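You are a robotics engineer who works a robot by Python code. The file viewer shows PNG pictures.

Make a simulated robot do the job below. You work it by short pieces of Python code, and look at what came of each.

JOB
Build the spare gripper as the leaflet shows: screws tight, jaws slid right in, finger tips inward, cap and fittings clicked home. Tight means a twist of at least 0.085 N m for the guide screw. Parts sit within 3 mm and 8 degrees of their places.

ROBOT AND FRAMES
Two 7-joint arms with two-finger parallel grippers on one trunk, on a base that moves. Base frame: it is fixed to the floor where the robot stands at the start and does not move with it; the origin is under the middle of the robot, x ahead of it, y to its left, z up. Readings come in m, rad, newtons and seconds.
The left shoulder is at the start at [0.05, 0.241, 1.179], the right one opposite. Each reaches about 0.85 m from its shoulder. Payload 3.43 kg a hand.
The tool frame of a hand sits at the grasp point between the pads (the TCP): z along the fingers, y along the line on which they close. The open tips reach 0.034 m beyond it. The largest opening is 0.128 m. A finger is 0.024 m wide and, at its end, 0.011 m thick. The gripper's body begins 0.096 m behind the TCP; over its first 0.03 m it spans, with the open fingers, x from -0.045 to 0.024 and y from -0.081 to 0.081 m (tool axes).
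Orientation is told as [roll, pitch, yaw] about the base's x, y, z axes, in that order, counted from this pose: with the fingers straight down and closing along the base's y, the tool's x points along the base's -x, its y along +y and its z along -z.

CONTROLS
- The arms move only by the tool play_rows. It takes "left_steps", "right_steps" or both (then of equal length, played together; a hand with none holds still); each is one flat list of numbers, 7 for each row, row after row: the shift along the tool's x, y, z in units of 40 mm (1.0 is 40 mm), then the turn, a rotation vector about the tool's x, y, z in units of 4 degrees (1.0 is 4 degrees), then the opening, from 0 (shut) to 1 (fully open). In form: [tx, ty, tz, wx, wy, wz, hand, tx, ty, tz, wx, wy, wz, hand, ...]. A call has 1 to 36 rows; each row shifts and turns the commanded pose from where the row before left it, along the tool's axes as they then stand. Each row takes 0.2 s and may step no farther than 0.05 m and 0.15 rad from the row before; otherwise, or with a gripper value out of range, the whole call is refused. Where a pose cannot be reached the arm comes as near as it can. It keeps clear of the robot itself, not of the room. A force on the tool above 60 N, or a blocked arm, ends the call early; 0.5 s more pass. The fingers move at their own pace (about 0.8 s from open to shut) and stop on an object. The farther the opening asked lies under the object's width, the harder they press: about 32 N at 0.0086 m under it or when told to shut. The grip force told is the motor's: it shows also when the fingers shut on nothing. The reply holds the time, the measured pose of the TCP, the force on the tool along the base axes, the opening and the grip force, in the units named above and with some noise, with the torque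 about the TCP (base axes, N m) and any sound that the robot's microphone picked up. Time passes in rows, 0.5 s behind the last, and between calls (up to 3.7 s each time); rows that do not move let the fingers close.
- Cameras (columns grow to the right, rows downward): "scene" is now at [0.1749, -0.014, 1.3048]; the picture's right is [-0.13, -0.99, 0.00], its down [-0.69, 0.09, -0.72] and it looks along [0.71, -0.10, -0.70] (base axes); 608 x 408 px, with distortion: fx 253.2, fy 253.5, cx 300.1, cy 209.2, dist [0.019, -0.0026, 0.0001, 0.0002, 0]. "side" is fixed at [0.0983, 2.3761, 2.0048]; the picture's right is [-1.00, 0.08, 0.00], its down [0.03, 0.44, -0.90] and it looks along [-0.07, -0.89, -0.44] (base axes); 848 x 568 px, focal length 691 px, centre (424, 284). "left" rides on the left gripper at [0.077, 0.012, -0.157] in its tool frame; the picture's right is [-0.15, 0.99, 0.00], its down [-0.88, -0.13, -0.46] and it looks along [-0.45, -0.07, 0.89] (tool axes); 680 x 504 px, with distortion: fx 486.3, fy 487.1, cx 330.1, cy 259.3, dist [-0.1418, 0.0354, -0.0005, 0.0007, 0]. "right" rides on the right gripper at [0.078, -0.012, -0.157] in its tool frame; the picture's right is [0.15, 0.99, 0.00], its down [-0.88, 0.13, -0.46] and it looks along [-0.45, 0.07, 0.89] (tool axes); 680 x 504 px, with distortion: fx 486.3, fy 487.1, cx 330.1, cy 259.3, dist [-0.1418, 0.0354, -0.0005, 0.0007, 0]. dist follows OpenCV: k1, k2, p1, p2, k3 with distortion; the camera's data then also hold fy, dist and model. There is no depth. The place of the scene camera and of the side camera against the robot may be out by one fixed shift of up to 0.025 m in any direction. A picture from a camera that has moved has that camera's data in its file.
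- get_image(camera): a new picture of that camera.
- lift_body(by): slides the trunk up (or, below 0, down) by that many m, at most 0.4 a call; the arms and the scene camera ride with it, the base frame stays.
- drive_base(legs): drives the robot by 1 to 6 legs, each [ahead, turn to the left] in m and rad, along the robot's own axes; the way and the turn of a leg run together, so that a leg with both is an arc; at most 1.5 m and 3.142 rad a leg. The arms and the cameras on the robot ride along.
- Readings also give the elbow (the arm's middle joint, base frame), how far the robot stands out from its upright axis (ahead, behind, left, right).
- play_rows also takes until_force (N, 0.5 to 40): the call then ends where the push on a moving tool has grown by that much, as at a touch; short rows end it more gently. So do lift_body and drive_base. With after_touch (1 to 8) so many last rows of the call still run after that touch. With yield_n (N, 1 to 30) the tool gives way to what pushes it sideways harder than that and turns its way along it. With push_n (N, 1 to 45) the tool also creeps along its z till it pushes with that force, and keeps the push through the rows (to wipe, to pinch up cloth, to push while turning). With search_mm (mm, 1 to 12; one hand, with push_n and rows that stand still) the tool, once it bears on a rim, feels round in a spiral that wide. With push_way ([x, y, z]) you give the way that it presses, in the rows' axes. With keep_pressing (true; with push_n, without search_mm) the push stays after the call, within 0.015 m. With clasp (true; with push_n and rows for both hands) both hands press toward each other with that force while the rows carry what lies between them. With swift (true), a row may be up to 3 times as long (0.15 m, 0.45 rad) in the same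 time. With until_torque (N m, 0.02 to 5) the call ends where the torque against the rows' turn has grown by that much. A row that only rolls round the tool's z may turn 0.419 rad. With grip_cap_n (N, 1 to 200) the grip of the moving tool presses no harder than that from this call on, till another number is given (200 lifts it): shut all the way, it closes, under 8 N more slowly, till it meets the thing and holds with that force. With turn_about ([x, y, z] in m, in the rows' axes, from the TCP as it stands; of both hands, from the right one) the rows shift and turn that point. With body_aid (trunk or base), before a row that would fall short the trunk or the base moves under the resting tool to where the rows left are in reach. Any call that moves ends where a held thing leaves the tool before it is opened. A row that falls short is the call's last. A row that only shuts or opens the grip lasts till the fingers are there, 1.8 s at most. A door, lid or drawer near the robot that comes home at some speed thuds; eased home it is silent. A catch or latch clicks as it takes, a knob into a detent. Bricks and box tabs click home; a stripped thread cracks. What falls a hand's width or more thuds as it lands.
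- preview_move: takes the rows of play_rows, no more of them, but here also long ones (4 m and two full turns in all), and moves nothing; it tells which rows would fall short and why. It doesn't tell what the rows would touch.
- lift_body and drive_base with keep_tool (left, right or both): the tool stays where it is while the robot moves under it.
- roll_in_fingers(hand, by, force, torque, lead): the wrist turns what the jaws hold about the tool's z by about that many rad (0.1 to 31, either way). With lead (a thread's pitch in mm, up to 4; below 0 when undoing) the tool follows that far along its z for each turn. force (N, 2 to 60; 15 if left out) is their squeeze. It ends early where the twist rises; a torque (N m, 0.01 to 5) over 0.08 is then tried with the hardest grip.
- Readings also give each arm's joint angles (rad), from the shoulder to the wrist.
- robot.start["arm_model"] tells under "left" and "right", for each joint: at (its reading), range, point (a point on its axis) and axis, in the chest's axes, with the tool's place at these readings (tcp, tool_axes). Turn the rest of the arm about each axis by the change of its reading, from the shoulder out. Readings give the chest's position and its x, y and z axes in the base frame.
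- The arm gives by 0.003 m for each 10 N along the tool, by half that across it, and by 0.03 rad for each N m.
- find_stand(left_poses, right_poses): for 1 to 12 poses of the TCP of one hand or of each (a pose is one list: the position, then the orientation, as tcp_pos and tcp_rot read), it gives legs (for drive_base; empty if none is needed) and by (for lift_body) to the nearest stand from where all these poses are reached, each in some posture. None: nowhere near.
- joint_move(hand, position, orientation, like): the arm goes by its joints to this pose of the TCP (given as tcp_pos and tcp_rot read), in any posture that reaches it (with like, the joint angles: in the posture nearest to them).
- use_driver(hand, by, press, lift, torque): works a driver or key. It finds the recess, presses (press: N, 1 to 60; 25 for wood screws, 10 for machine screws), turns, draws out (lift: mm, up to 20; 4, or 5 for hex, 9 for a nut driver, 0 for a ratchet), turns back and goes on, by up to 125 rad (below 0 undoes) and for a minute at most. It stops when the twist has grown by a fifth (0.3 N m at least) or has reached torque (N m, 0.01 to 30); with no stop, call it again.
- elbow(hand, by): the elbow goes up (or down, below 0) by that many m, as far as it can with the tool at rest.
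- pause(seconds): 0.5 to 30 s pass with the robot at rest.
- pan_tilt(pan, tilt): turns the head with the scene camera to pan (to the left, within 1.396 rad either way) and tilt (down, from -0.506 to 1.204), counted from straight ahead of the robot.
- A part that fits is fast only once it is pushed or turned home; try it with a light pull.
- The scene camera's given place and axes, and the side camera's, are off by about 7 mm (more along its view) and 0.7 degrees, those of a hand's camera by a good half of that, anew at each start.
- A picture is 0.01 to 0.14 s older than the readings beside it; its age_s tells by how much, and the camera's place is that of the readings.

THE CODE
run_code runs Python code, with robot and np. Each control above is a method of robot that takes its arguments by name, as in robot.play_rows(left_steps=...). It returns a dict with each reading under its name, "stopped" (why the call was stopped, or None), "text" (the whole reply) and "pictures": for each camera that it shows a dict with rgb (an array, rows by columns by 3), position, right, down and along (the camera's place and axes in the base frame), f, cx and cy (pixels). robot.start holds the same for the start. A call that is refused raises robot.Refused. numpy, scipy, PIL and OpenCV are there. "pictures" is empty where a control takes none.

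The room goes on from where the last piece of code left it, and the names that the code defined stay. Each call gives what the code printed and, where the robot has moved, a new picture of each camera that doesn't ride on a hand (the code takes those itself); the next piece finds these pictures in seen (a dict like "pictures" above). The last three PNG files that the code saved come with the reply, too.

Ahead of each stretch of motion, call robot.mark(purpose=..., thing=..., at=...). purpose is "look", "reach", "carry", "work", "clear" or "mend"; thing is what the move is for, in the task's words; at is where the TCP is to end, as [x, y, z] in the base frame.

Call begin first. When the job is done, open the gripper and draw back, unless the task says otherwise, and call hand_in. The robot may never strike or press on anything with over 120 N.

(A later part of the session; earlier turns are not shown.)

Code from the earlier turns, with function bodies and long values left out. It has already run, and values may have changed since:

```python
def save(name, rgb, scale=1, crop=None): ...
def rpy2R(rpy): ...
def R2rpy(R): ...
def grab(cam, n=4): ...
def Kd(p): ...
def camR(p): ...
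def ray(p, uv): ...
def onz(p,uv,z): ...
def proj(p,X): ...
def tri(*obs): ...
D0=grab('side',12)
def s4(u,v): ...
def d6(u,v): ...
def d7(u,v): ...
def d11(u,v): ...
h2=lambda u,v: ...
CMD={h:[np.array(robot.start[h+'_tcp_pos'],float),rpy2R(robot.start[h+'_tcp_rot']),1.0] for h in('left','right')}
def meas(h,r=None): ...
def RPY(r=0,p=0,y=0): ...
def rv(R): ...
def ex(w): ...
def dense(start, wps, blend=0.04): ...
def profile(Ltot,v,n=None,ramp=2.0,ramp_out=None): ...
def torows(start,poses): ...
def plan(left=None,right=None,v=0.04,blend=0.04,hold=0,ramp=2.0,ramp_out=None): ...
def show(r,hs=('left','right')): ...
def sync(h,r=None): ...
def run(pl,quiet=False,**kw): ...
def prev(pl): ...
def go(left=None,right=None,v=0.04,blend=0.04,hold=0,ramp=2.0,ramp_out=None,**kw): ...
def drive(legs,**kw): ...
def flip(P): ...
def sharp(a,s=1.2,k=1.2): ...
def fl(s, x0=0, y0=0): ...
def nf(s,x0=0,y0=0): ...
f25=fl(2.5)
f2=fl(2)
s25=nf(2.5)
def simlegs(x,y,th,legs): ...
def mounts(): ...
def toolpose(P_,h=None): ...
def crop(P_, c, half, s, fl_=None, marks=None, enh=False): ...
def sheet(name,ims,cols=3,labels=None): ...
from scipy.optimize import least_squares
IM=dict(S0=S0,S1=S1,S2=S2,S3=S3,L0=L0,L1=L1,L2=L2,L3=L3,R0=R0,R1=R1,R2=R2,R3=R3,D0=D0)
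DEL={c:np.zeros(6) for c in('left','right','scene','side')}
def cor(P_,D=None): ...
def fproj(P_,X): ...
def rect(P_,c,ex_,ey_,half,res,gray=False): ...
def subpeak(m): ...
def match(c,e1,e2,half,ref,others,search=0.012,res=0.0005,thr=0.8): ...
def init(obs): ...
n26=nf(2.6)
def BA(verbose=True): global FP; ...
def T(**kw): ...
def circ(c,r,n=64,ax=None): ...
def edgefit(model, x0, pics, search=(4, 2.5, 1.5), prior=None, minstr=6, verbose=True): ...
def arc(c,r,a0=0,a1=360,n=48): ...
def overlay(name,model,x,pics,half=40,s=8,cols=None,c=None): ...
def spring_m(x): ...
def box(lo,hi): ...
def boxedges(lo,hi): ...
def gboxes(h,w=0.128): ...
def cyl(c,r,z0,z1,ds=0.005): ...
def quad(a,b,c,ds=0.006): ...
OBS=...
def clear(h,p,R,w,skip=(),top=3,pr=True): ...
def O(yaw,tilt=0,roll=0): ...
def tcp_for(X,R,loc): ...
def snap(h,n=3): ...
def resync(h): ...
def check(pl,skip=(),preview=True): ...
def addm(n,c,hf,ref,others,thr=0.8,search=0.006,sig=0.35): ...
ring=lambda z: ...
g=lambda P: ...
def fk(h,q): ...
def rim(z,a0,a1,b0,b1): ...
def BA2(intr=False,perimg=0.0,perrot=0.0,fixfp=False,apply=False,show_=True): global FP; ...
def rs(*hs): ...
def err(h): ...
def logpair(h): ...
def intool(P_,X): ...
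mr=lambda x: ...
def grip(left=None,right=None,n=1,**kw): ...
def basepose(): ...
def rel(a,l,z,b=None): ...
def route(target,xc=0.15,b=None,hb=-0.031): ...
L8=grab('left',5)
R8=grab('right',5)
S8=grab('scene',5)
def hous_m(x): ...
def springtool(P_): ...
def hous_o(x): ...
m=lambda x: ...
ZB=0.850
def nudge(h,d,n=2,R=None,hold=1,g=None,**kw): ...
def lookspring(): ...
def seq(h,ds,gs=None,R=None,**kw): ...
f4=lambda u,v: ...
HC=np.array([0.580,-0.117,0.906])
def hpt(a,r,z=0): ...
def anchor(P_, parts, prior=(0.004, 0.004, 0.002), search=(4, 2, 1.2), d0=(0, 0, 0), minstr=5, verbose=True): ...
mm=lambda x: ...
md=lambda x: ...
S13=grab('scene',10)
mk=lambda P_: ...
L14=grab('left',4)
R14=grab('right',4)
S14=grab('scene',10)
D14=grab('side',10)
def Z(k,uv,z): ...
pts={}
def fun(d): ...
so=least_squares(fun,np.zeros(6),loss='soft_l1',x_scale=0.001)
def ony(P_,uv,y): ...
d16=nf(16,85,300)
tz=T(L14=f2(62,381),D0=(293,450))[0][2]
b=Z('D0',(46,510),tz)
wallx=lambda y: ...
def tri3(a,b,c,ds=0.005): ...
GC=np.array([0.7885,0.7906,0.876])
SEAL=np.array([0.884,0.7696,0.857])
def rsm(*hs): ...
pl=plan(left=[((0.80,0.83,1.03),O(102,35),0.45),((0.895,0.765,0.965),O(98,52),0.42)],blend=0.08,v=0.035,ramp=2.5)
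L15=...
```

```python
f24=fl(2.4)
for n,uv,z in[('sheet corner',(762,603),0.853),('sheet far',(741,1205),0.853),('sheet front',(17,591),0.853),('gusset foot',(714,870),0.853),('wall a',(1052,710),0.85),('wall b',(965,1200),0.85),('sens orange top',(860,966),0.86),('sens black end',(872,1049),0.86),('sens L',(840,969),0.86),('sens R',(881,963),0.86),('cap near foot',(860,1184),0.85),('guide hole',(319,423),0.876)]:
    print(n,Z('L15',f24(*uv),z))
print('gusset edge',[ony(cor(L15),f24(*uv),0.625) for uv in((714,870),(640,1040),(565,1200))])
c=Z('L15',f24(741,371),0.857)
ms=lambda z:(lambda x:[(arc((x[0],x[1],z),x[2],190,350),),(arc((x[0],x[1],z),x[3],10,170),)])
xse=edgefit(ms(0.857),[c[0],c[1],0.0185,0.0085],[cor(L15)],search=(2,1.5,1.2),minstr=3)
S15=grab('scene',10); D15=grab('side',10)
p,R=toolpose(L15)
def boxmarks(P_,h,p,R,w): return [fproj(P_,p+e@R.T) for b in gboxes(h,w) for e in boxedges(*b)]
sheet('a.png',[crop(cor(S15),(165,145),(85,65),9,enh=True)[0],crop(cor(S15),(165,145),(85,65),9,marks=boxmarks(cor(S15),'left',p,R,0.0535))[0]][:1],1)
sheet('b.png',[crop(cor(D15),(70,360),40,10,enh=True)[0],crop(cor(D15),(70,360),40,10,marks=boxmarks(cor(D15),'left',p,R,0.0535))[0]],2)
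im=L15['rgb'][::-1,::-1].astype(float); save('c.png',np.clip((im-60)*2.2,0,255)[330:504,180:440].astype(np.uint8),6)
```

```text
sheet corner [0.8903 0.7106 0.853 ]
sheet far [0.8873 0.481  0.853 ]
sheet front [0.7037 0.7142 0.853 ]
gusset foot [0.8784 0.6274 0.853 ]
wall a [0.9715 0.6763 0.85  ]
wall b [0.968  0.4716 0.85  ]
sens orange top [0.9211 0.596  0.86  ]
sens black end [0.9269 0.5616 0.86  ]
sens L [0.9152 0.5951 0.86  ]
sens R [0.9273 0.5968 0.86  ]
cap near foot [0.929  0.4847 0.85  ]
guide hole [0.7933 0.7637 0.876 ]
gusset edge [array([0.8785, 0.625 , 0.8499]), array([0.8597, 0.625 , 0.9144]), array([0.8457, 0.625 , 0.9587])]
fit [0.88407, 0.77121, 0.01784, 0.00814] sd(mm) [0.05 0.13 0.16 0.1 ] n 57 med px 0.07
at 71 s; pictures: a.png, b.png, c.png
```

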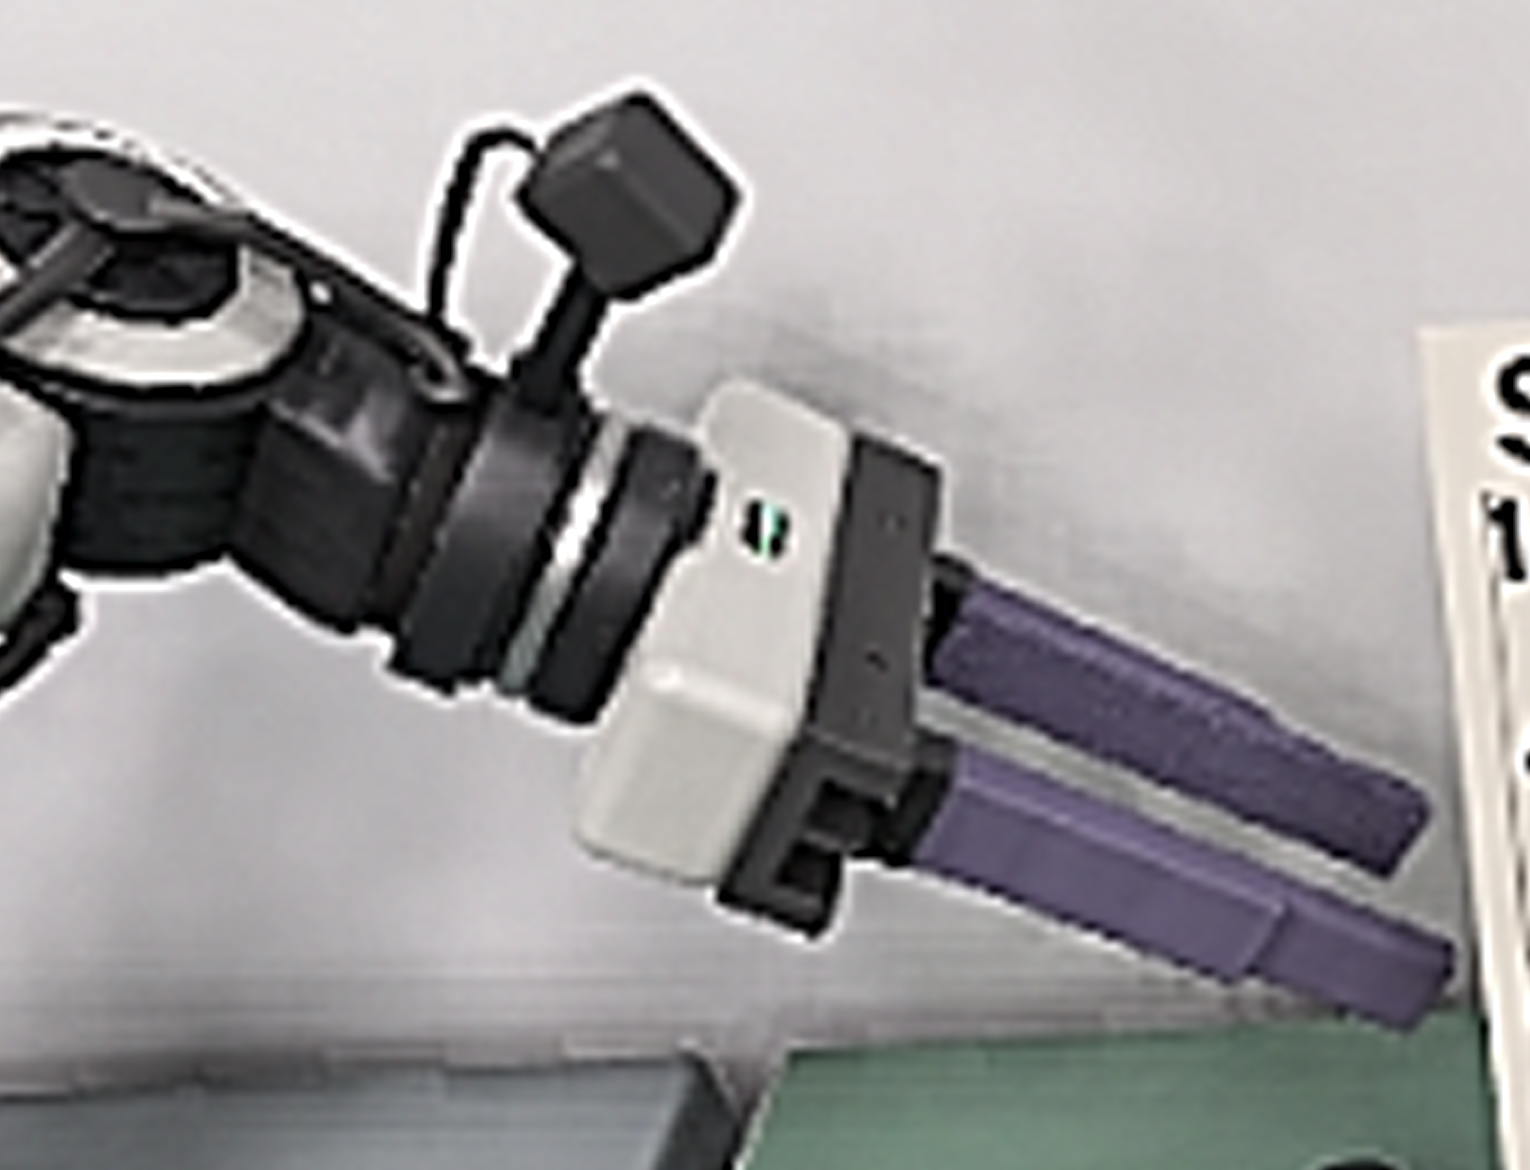

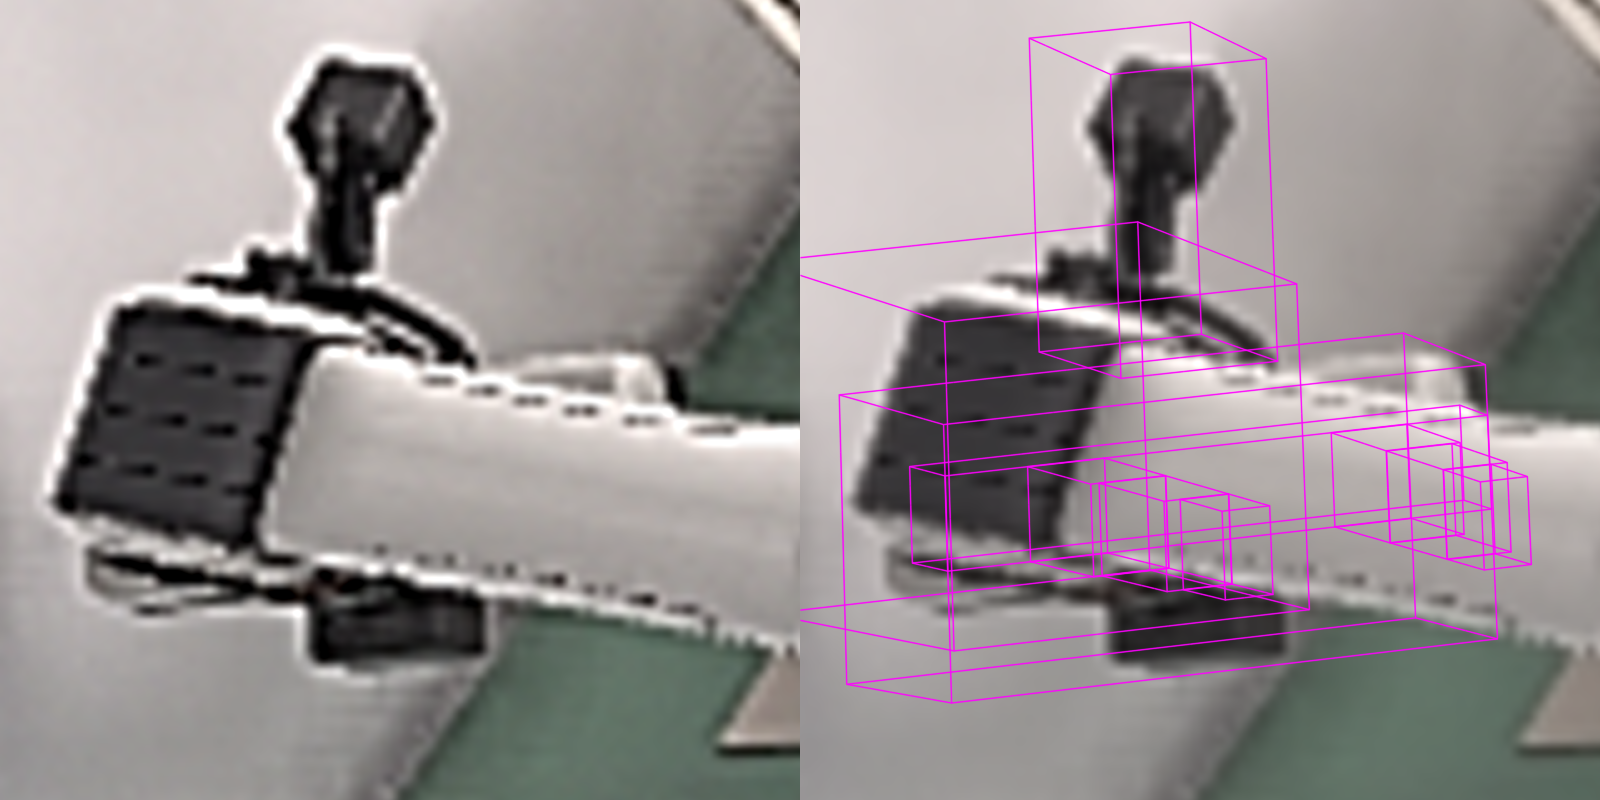

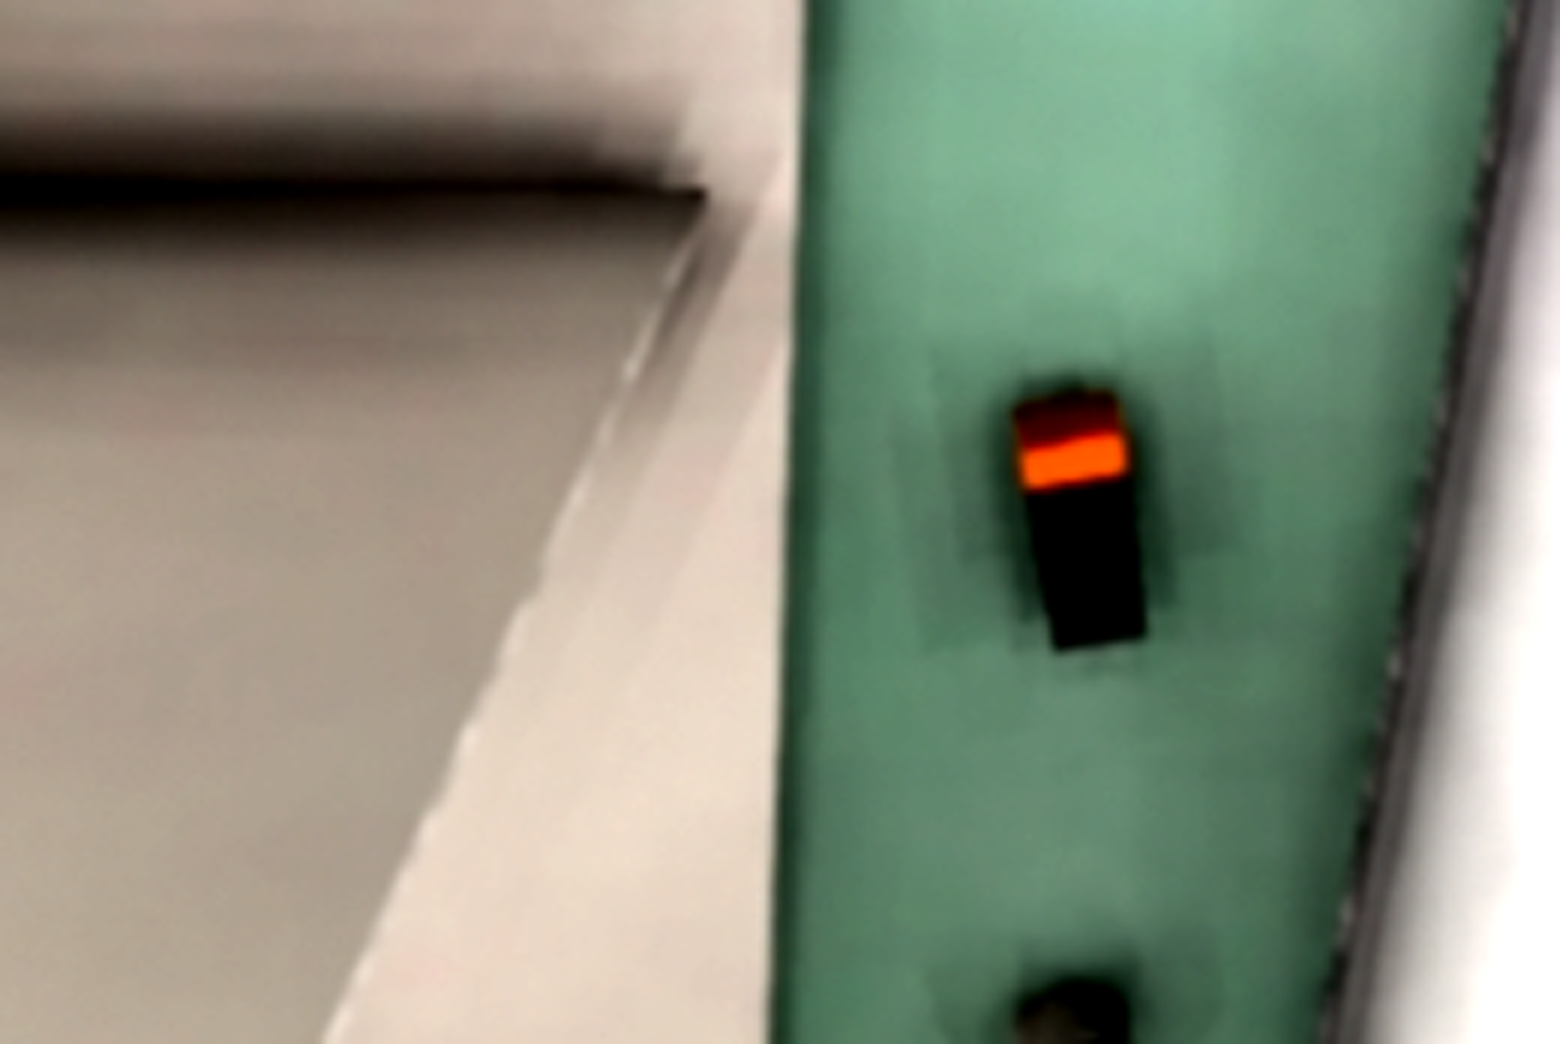

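```python
SEAL=np.array([0.8841,0.7708,0.857])
Rse=O(110,12); use=Rse[:,2]*[1,1,0]; use/=np.linalg.norm(use)
def lowest(R,tipz=0.034): return min((R@np.array([sx*0.012,0,tipz]))[2] for sx in(1,-1))
pse=np.r_[SEAL[:2]-0.001*use[:2],ZB+0.001-lowest(Rse)]; print(pse)
pl=plan(left=[(pse+[0,0.012,0.055],O(106,25),0.42),(pse+[0,0,0.022],Rse,0.42)],v=0.03,blend=0.03,hold=1)
if check(pl):
    run(pl); L16=grab('left',6); logpair('left')
    P_=cor(L16); x=edgefit(ms(0.857),[SEAL[0],SEAL[1],0.0178,0.0081],[P_],search=(4,1.5,1.2),minstr=3)
    overlay('a.png',ms(0.857),x,[P_],half=90,s=5); print('in tool',intool(L16,[x[0],x[1],0.857]),toolpose(L16)[0],CMD['left'][0])
```

```text
[0.8838 0.7717 0.8868]
left 11 rows; min clearance [(19.2, 'star', 2, 9), (19.2, 'star', 2, 10), (19.4, 'star', 2, 8)]
every row is in reach
left pos [0.8839 0.7724 0.9081] rpy [ -0.1  11.7 110. ] err mm [ 0.1  0.7 -0.7] F [-0.5, 0.6, 0.2] T [-0.01, -0.03, 0.02] w 0.0535 gf 0.0
  t 73.2 stopped: None | base [0.256, 0.6767, -0.006] chest z 1.1826 ["left joints allow a turn about the tool's z of: [2.269, -3.665]", 'stops so far: 1']
fit [0.88351, 0.77082, 0.01743, 0.00842] sd(mm) [0.05 0.12 0.12 0.09] n 76 med px 0.18
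in tool [-0.0103 -0.      0.0508] [0.8832 0.7711 0.9088] [0.8838 0.7717 0.9088]
at 73 s; pictures: scene, side, a.png
```

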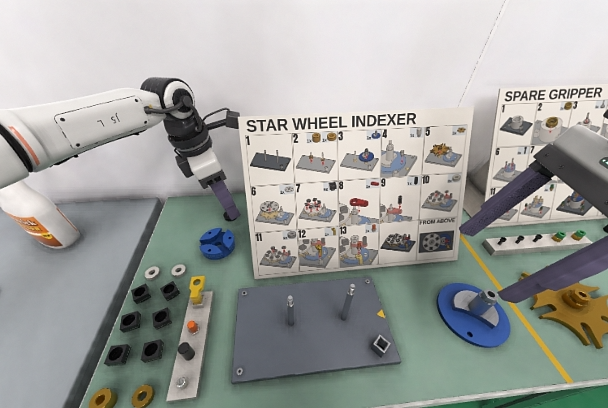

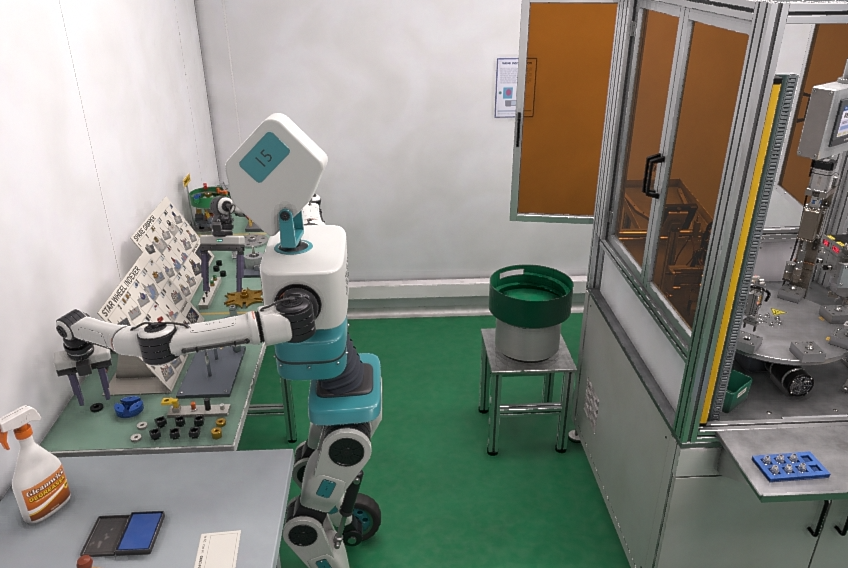

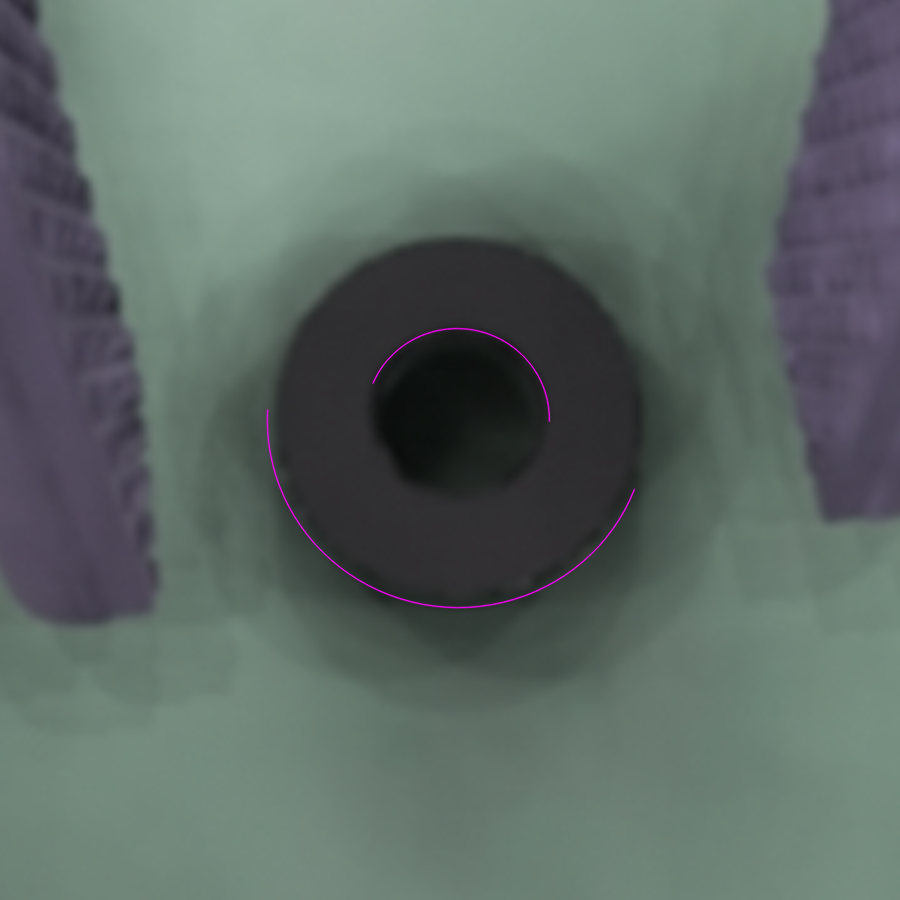

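```python
z0=CMD['left'][0][2]; keep=CMD['left'][0].copy(); keepR=CMD['left'][1].copy()
r=seq('left',[(0,0.0005,z) for z in(-0.005,-0.010,-0.015,-0.018,-0.020,-0.0215,-0.023,-0.0245,-0.026)],gs=[0.4]*9,until_force=3)
print('tip z now',meas('left')[0][2]+lowest(Rse), toolpose(grab('left',1))[0])
```

```text
left pos [0.8841 0.7728 0.8861] rpy [  0.   11.7 110.1] err mm [0.3 0.6 3.3] F [0.9, 0.5, 0.1] T [0.0, -0.01, 0.04] w 0.0507 gf 0.1
  t 75.8 stopped: stopped in row 9 (left hand): the force on the tool changed by as much as was asked; the commanded pose now lies on the row's line, as far along as the tool got | base [0.256, 0.6767, -0.006] chest z 1.1825 ["left joints allow a turn about the tool's z of: [2.269, -3.665]", 'stops so far: 1', "stopped in row 9 (left hand): the force on the tool changed by as much as was asked; the commanded pose now lies on the row's line, as far along as the tool got"]
tip z now 0.8503480412852374 [0.8839 0.7733 0.8857]
at 76 s; pictures: scene, side
```

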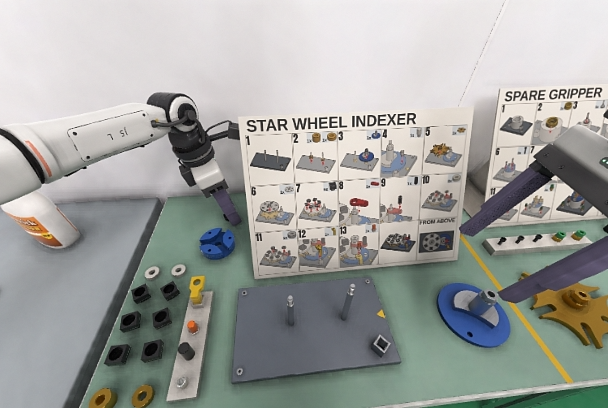

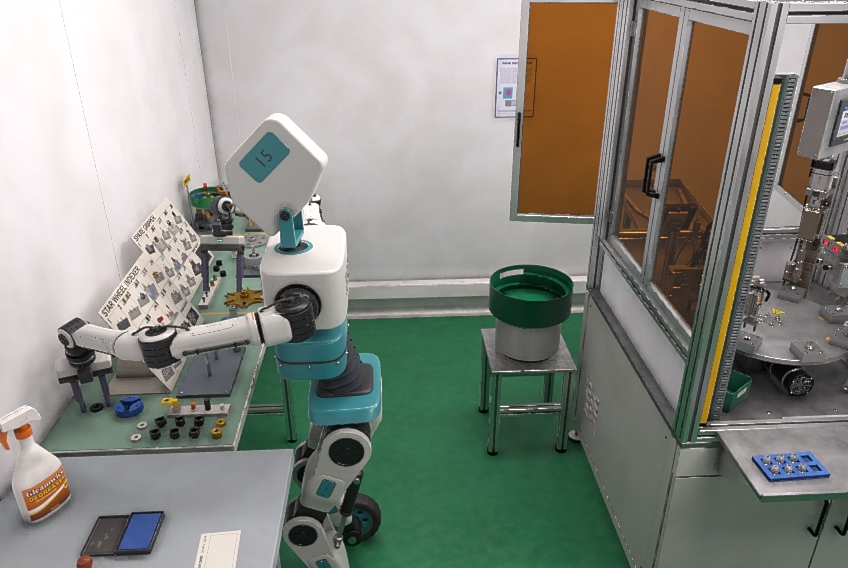

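```python
CMD['left'][0]=keep+[0,0.0005,-0.0228]; CMD['left'][1]=keepR
r=grip(left=0.0,n=2,grip_cap_n=20)
L17=grab('left',4)
Rg=O(-203.4,18); ug=Rg[:,2]*[1,1,0]; ug/=np.linalg.norm(ug)
GC=np.array([0.7895,0.7912,0.876])
pg=np.r_[GC[:2]-0.004*ug[:2],0.856-lowest(Rg)]; print(pg)
if 0.030<r['left_gripper_width']<0.038:
    pl=plan(left=[(CMD['left'][0]+[-0.002,0.006,0.06],None),((0.76,0.90,1.01),None),(rel(0.33,0.36,1.03),None)],
            right=[((0.62,0.50,1.05),O(-125,20),0.72),((0.66,0.66,1.04),O(-165,18),0.72)],blend=0.05,v=0.035,ramp=2.5)
    pl['left']=[(p,R,0.27) for p,R,g in pl['left']]
    ok=check(pl); pl['left']=[(p,R,0.0) for p,R,g in pl['left']]
    pl2r=[((0.72,0.785,1.01),Rg,0.72),(pg+[0,0,0.045],Rg,0.72)]
    pl=plan(left=[(CMD['left'][0]+[-0.002,0.006,0.06],None),((0.76,0.90,1.01),None),(rel(0.33,0.36,1.03),None)],blend=0.05,v=0.035,ramp=2.5)
    pr=plan(right=[((0.62,0.52,1.05),O(-125,20),0.72),((0.68,0.76,1.03),O(-190,18),0.72),(pg+[-0.01,0.004,0.065],Rg,0.72),(pg+[0,0,0.042],Rg,0.72)],blend=0.06,v=0.035,ramp=2.5,hold=1)
    lag=5; pr['right']=[tuple(CMD['right'])]*lag+pr['right']
    pl['left']+=[pl['left'][-1]]*(len(pr['right'])-len(pl['left'])); pl.update(pr)
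    if check(pl,skip=('guide',)):
        robot.mark(purpose='reach',thing='guide',at=list(map(float,pg)))
        run(pl); R18=grab('right',6); L18=grab('left',3); logpair('right'); logpair('left')
        sheet('a.png',[crop(L17,(330,210),110,3.5)[0],crop(L18,(330,210),110,3.5)[0]],2); save('b.png',flip(R18),2)
```

```text
left pos [0.884  0.7726 0.8861] rpy [  0.   11.6 110. ] err mm [0.2 0.4 0.1] F [0.4, -0.2, -0.3] T [0.01, 0.02, 0.03] w 0.0331 gf 17.4
  t 77.2 stopped: None | base [0.256, 0.6767, -0.006] chest z 1.1826 ["left joints allow a turn about the tool's z of: [2.269, -3.665]", 'stops so far: 1']
[0.7858 0.7928 0.892 ]
left 16 rows; min clearance [(16.4, 'star', 2, 2), (19.4, 'star', 2, 0), (19.5, 'star', 2, 1)]
right 16 rows; min clearance [(52.0, 'pins', 7, 8), (52.2, 'pins', 7, 7), (56.5, 'pins', 7, 6)]
every row is in reach
left 27 rows; min clearance [(16.4, 'star', 2, 2), (19.4, 'star', 2, 0), (19.5, 'star', 2, 1)]
right 27 rows; min clearance [(14.5, 'star', 4, 22), (22.9, 'star', 5, 23), (22.9, 'star', 5, 25)]
right hand would fall short: row 24, 25 (row 24: the arm would meet the robot's body; short by 0.007 m and 0.017 rad; no clear posture reaches the last pose from here; it does with the base 0.1 m ahead and 0.0 to the left; it does with the tool turned by [0.227, -0.105, 0.087] rad about the base axes; with body_aid the robot looks for a place from which the rows are in reach)
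at 77 s; pictures: scene, side
```

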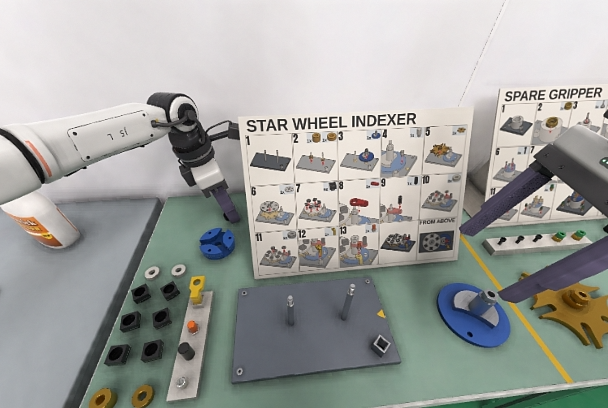

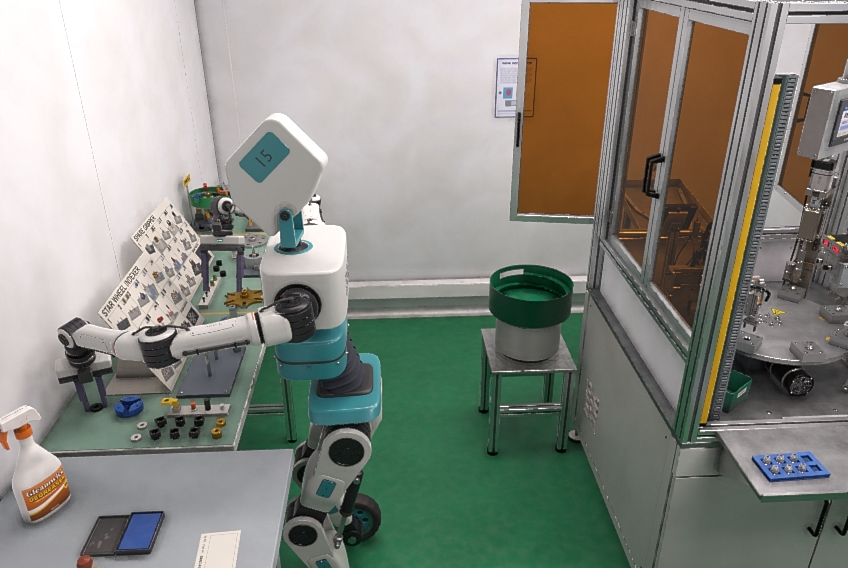

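```python
def mkplan(yaw,tilt):
    Rg=O(yaw,tilt); ug=Rg[:,2]*[1,1,0]; ug/=np.linalg.norm(ug)
    pg=np.r_[GC[:2]-(0.004 if tilt<22 else 0.009)*ug[:2],0.855-lowest(Rg)]
    pl=plan(left=[(CMD['left'][0]+[-0.002,0.006,0.06],None),((0.76,0.90,1.01),None),(rel(0.33,0.36,1.03),None)],blend=0.05,v=0.035,ramp=2.5)
    pr=plan(right=[((0.62,0.52,1.05),O(-125,22),0.72),((0.67,0.77,1.03),O(yaw+10,tilt),0.72),(pg+[-0.03,0.008,0.065],Rg,0.72),(pg+[-0.005,0,0.042],Rg,0.72)],blend=0.06,v=0.035,ramp=2.5,hold=1)
    lag=5; pr['right']=[tuple(CMD['right'])]*lag+pr['right']
    pl['left']+=[pl['left'][-1]]*(len(pr['right'])-len(pl['left'])); pl.update(pr)
    return pl,pg,Rg
for yaw,tilt in((-196,25),(-196,32),(-203,30),(-173.4,25)):
    pl,pg_,Rg_=mkplan(yaw,tilt); print(yaw,tilt,clear('right',pg_,Rg_,0.092,skip=('guide',)))
    pl['right']+=[(pg_,Rg_,0.72)]; pl['left']+=[pl['left'][-1]]
    check(pl,skip=('guide',))
```

```text
-196 25 [(24.1, 'star', 6), (63.9, 'rackL', 0), (108.0, 'gussetL', 4)]
left 28 rows; min clearance [(16.4, 'star', 2, 2), (19.4, 'star', 2, 0), (19.5, 'star', 2, 1)]
right 28 rows; min clearance [(22.0, 'star', 5, 25), (22.0, 'star', 5, 26), (22.5, 'star', 5, 24)]
every row is in reach
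-196 32 [(25.8, 'star', 6), (52.8, 'rackL', 0), (107.2, 'gussetL', 4)]
left 28 rows; min clearance [(16.4, 'star', 2, 2), (19.4, 'star', 2, 0), (19.5, 'star', 2, 1)]
right 28 rows; min clearance [(22.2, 'star', 5, 25), (22.2, 'star', 5, 26), (22.3, 'star', 4, 22)]
every row is in reach
-203 30 [(29.3, 'star', 5), (56.1, 'rackL', 0), (107.6, 'gussetL', 4)]
left 29 rows; min clearance [(16.4, 'star', 2, 2), (19.4, 'star', 2, 0), (19.5, 'star', 2, 1)]
right 29 rows; min clearance [(23.6, 'star', 5, 26), (23.6, 'star', 5, 27), (24.2, 'star', 5, 25)]
right hand would fall short: row 25 (row 25: the arm would meet the robot's body; short by 0.029 m and 0.035 rad; no clear posture reaches the last pose from here; it does with the tool turned by [0.209, -0.087, 0.122] rad about the base axes; with body_aid the robot looks for a place from which the rows are in reach)
-173.4 25 [(11.4, 'star', 6), (58.5, 'rackL', 8), (99.3, 'gussetL', 6)]
left 26 rows; min clearance [(16.4, 'star', 2, 2), (19.4, 'star', 2, 0), (19.5, 'star', 2, 1)]
right 26 rows; min clearance [(11.3, 'star', 6, 25), (14.9, 'star', 6, 23), (14.9, 'star', 6, 24)]
every row is in reach
at 77 s; pictures: scene, side
```

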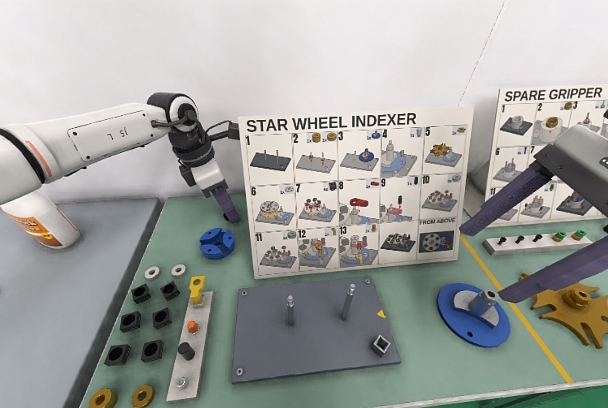

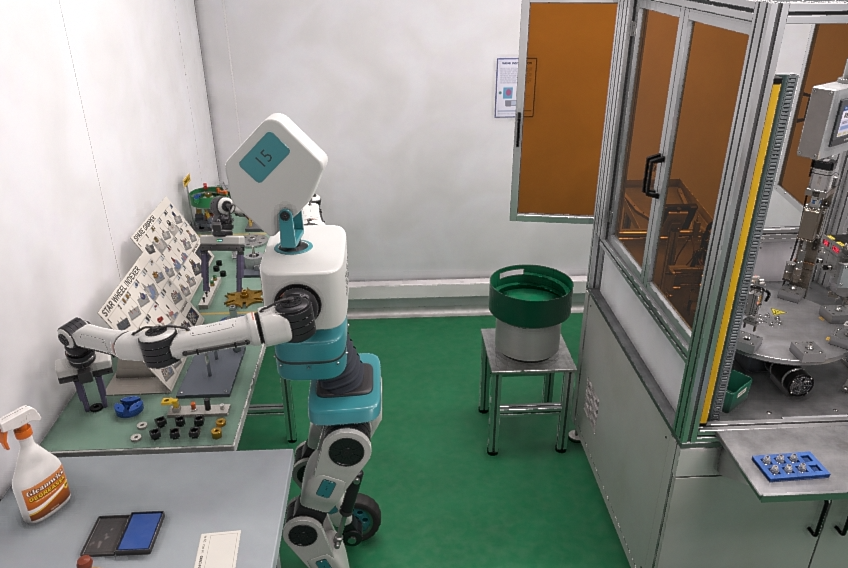

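```python
pl,pg,Rg=mkplan(-196,25)
robot.mark(purpose='reach',thing='guide',at=list(map(float,pg)))
run(pl); R18=grab('right',6); L18=grab('left',3); logpair('right'); logpair('left')
sheet('a.png',[crop(L17,(330,210),110,3.5)[0],crop(L18,(330,210),110,3.5)[0]],2); save('b.png',crop(R18,(330,250),(170,130),4.5)[0])
```

```text
left pos [0.5851 1.0308 1.0303] rpy [  0.   11.7 110. ] err mm [-0.6 -0.   0.3] F [0.3, -0.9, -1.2] T [0.03, 0.0, -0.04] w 0.0331 gf 16.9
right pos [0.7769 0.7927 0.9309] rpy [  0.4  24.9 164.3] err mm [ 1.1 -1.  -2. ] F [-0.3, -0.6, -0.3] T [0.0, -0.02, -0.01] w 0.0927 gf 0.1
  t 82.6 stopped: None | base [0.256, 0.6767, -0.006] chest z 1.1822 ["left joints allow a turn about the tool's z of: [2.269, -3.491]", "right joints allow a turn about the tool's z of: [1.396, -2.967]", 'stops so far: 1']
at 83 s; pictures: scene, side, a.png, b.png
```

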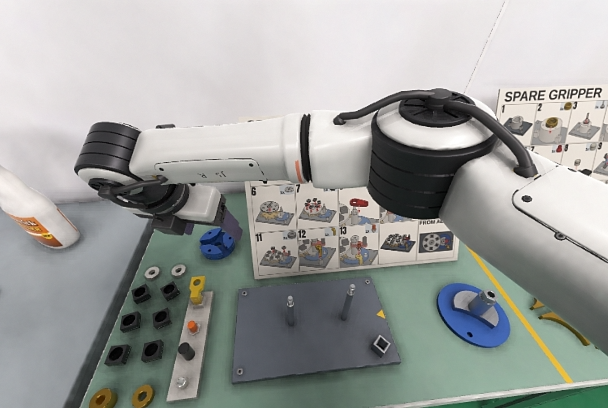

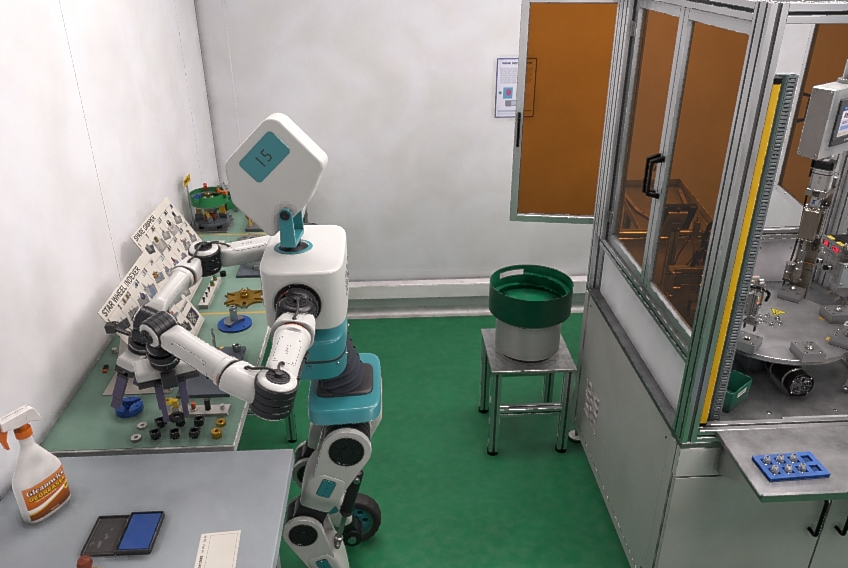

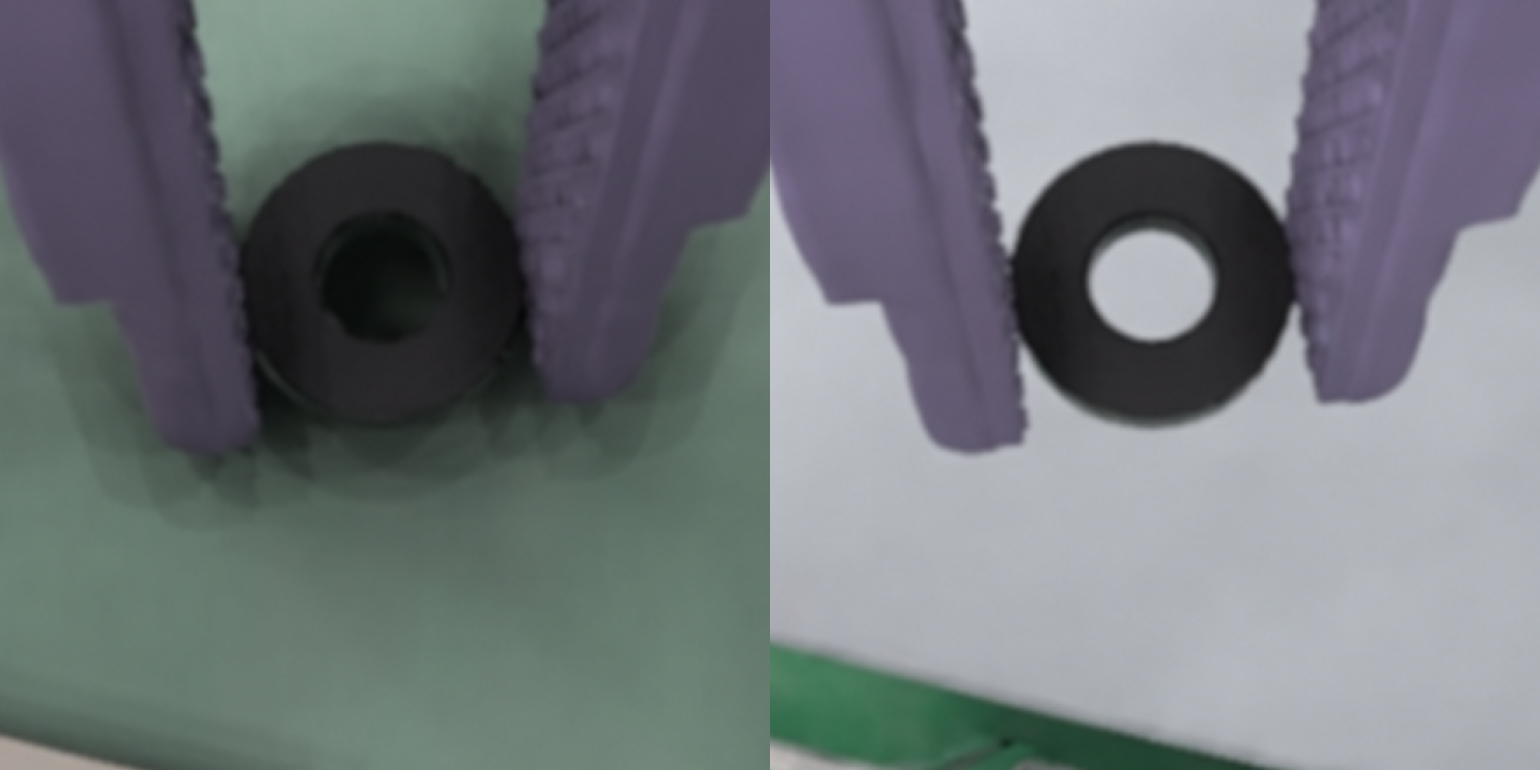

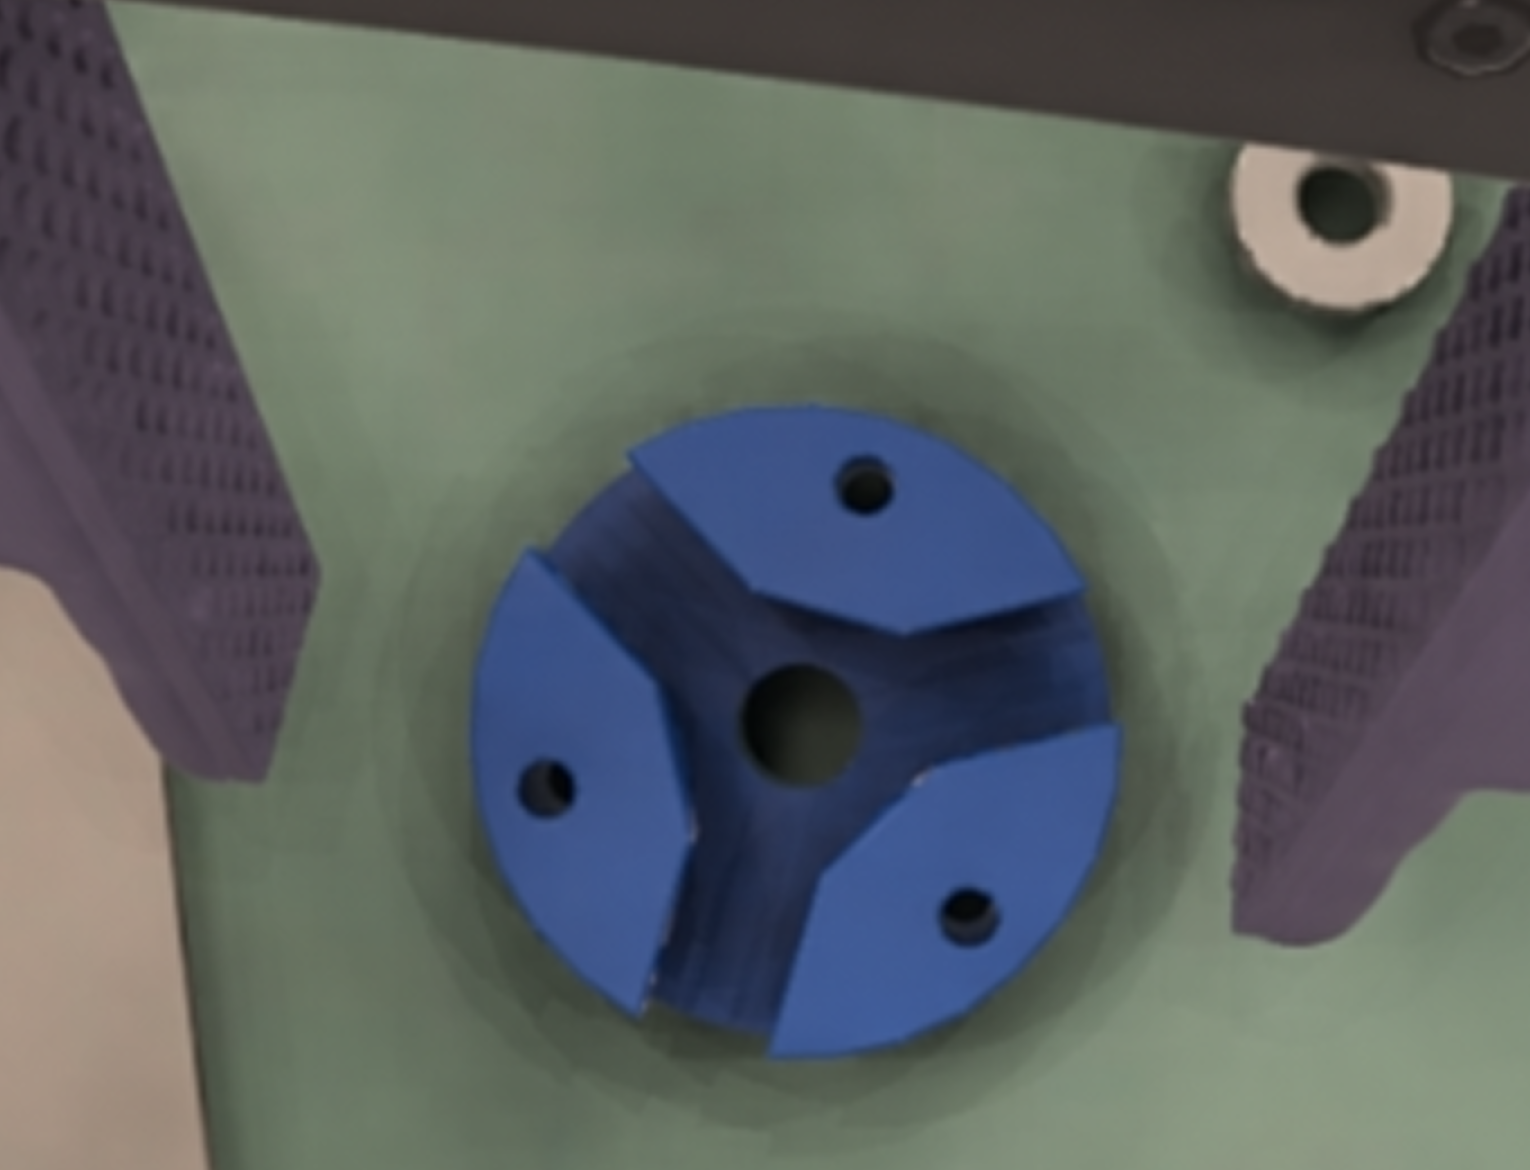

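```python
def seg(a,b,n=14): return np.array(a)+np.linspace(0,1,n)[:,None]*(np.array(b)-np.array(a))
def pol(c,ang,r,t=0,z=0): return np.array(c)+np.array([r*np.cos(ang)-t*np.sin(ang),r*np.sin(ang)+t*np.cos(ang),z])
def guide_m(x,Ro=None,hw=None,hr=None,holes=(0,1,2),arcs=(0,1,2),slots=(0,1,2)):
    c=x[:3]; a0=x[3]*10; Ro=x[4] if Ro is None else Ro; hw=x[5] if hw is None else hw; hr=x[6] if hr is None else hr; out=[]
    for k in range(3):
        a=a0+k*2*np.pi/3; d=np.degrees(a)
        if k in holes: out.append((arc(pol(c,a,0.028),hr,n=16),))
        if k in arcs: out.append((arc(c,Ro,d-42,d+42,24),))
        s=a+np.pi/3
        if k in slots:
            for sg in(1,-1): out.append((seg(pol(c,s,0.016,sg*hw),pol(c,s,0.033,sg*hw)),))
    return out
fc=lambda u,v:(330-(u-765)/4.5,250-(v-585)/4.5)
H3=np.array([onz(cor(R18),fc(*uv),0.876) for uv in((864,485),(546,788),(968,916))]); c=H3.mean(0); d=H3-c; print(c,np.linalg.norm(d,axis=1),np.degrees(np.arctan2(d[:,1],d[:,0])))
a0=np.mean((np.degrees(np.arctan2(d[:,1],d[:,0]))+0)%120)
xg=edgefit(guide_m,[c[0],c[1],0.876,np.radians(a0)/10,0.036,0.0078,0.0032],[cor(R18)],search=(2,1.2,1.0),minstr=3)
print('angle',np.degrees(xg[3]*10))
xc=edgefit(lambda x:[(arc((xg[0],xg[1],x[0]),x[1]),)],[0.858,0.007],[cor(R18)],search=(2,1.2,1.0),minstr=2,prior=[0.004,1])
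overlay('a.png',lambda x:guide_m(x)+[(arc((xg[0],xg[1],xc[0]),xc[1]),)],xg,[cor(R18)],half=85,s=6)
print(toolpose(R18)[0],CMD['right'][0],meas('right')[0])
```

```text
[0.7872 0.7911 0.876 ] [0.0277 0.0277 0.0277] [155.8722 -84.1153  35.9285]
fit [0.78729, 0.79099, 0.874, 0.06267, 0.0356, 0.00744, 0.00323] sd(mm) [0.03 0.04 0.44 0.11 0.07 0.03 0.04] n 197 med px 0.14
angle 35.907589752655355
fit [0.85675, 0.00705] sd(mm) [1.01 0.05] n 48 med px 0.22
[0.7748 0.7931 0.9313] [0.7758 0.7937 0.9329] [0.7769 0.7927 0.9309]
at 83 s; pictures: a.png
```

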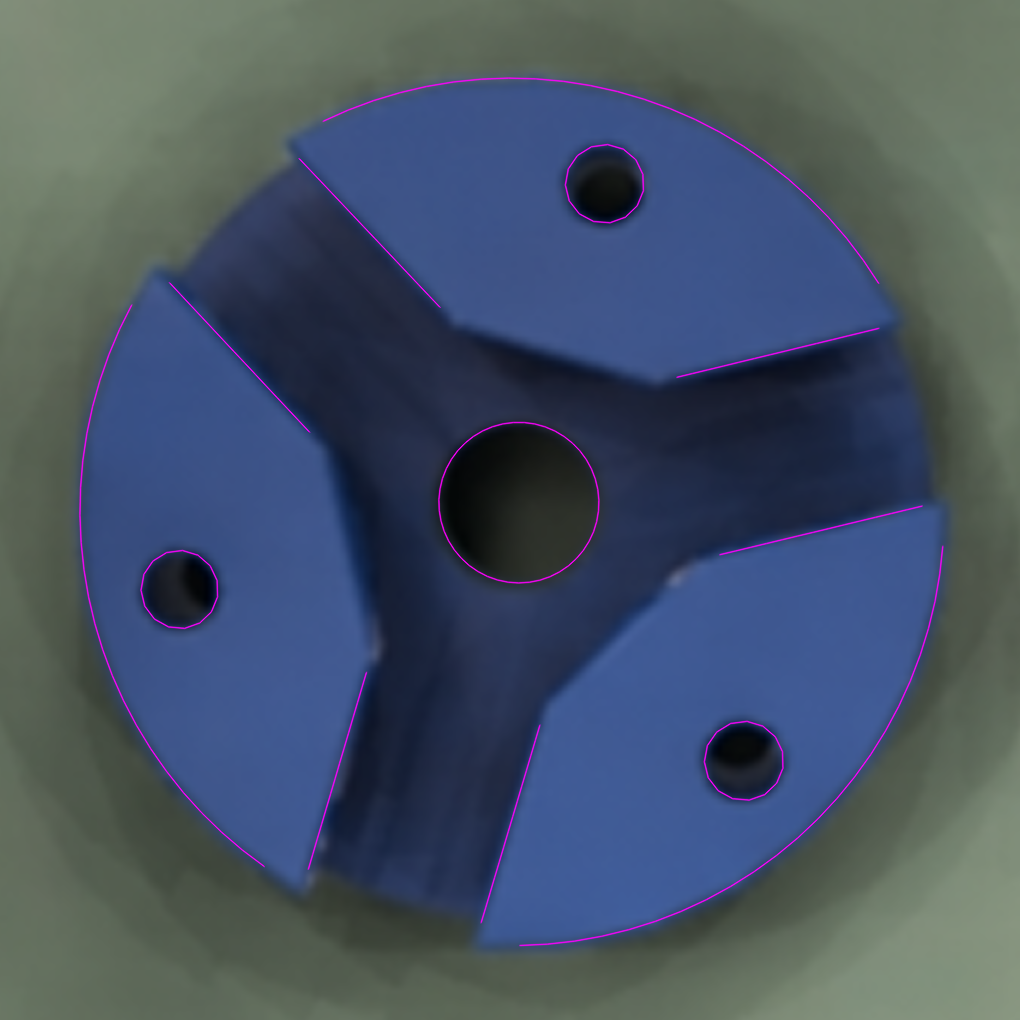

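```python
ug=Rg[:,2]*[1,1,0]; ug/=np.linalg.norm(ug)
pg=np.r_[xg[:2]-0.009*ug[:2],0.8545-lowest(Rg)]
d=pg-toolpose(R18)[0]; print(d)
pl=plan(right=[(CMD['right'][0]+d*[1,1,0.35],None,0.68),(CMD['right'][0]+d,None,0.66)],v=0.014,blend=0.012,hold=1)
if check(pl,skip=('guide',)):
    run(pl); r=grip(right=0.0,n=2,grip_cap_n=200)
    R19=grab('right',5); save('a.png',crop(R19,(330,230),(150,120),4)[0])
```

```text
[ 0.0039  0.0003 -0.0409]
right 6 rows; min clearance [(23.0, 'star', 5, 0), (25.9, 'star', 5, 1), (27.8, 'star', 5, 2)]
every row is in reach
right pos [0.7789 0.7941 0.8903] rpy [  0.4  24.9 164.3] err mm [-0.8  0.1 -1.7] F [0.4, 0.2, -0.3] T [0.02, -0.03, -0.04] w 0.0856 gf 0.0
  t 83.9 stopped: None | base [0.256, 0.6767, -0.006] chest z 1.1822 ["right joints allow a turn about the tool's z of: [1.396, -0.349]", 'stops so far: 1']
right pos [0.7789 0.7942 0.8904] rpy [  0.3  24.9 164.3] err mm [-0.8  0.2 -1.6] F [-0.3, -0.1, 0.5] T [-0.04, 0.01, 0.0] w 0.0714 gf 31.7
  t 85.1 stopped: None | base [0.256, 0.6767, -0.006] chest z 1.1822 ["right joints allow a turn about the tool's z of: [1.396, -0.349]", 'stops so far: 1']
at 85 s; pictures: scene, side, a.png
```

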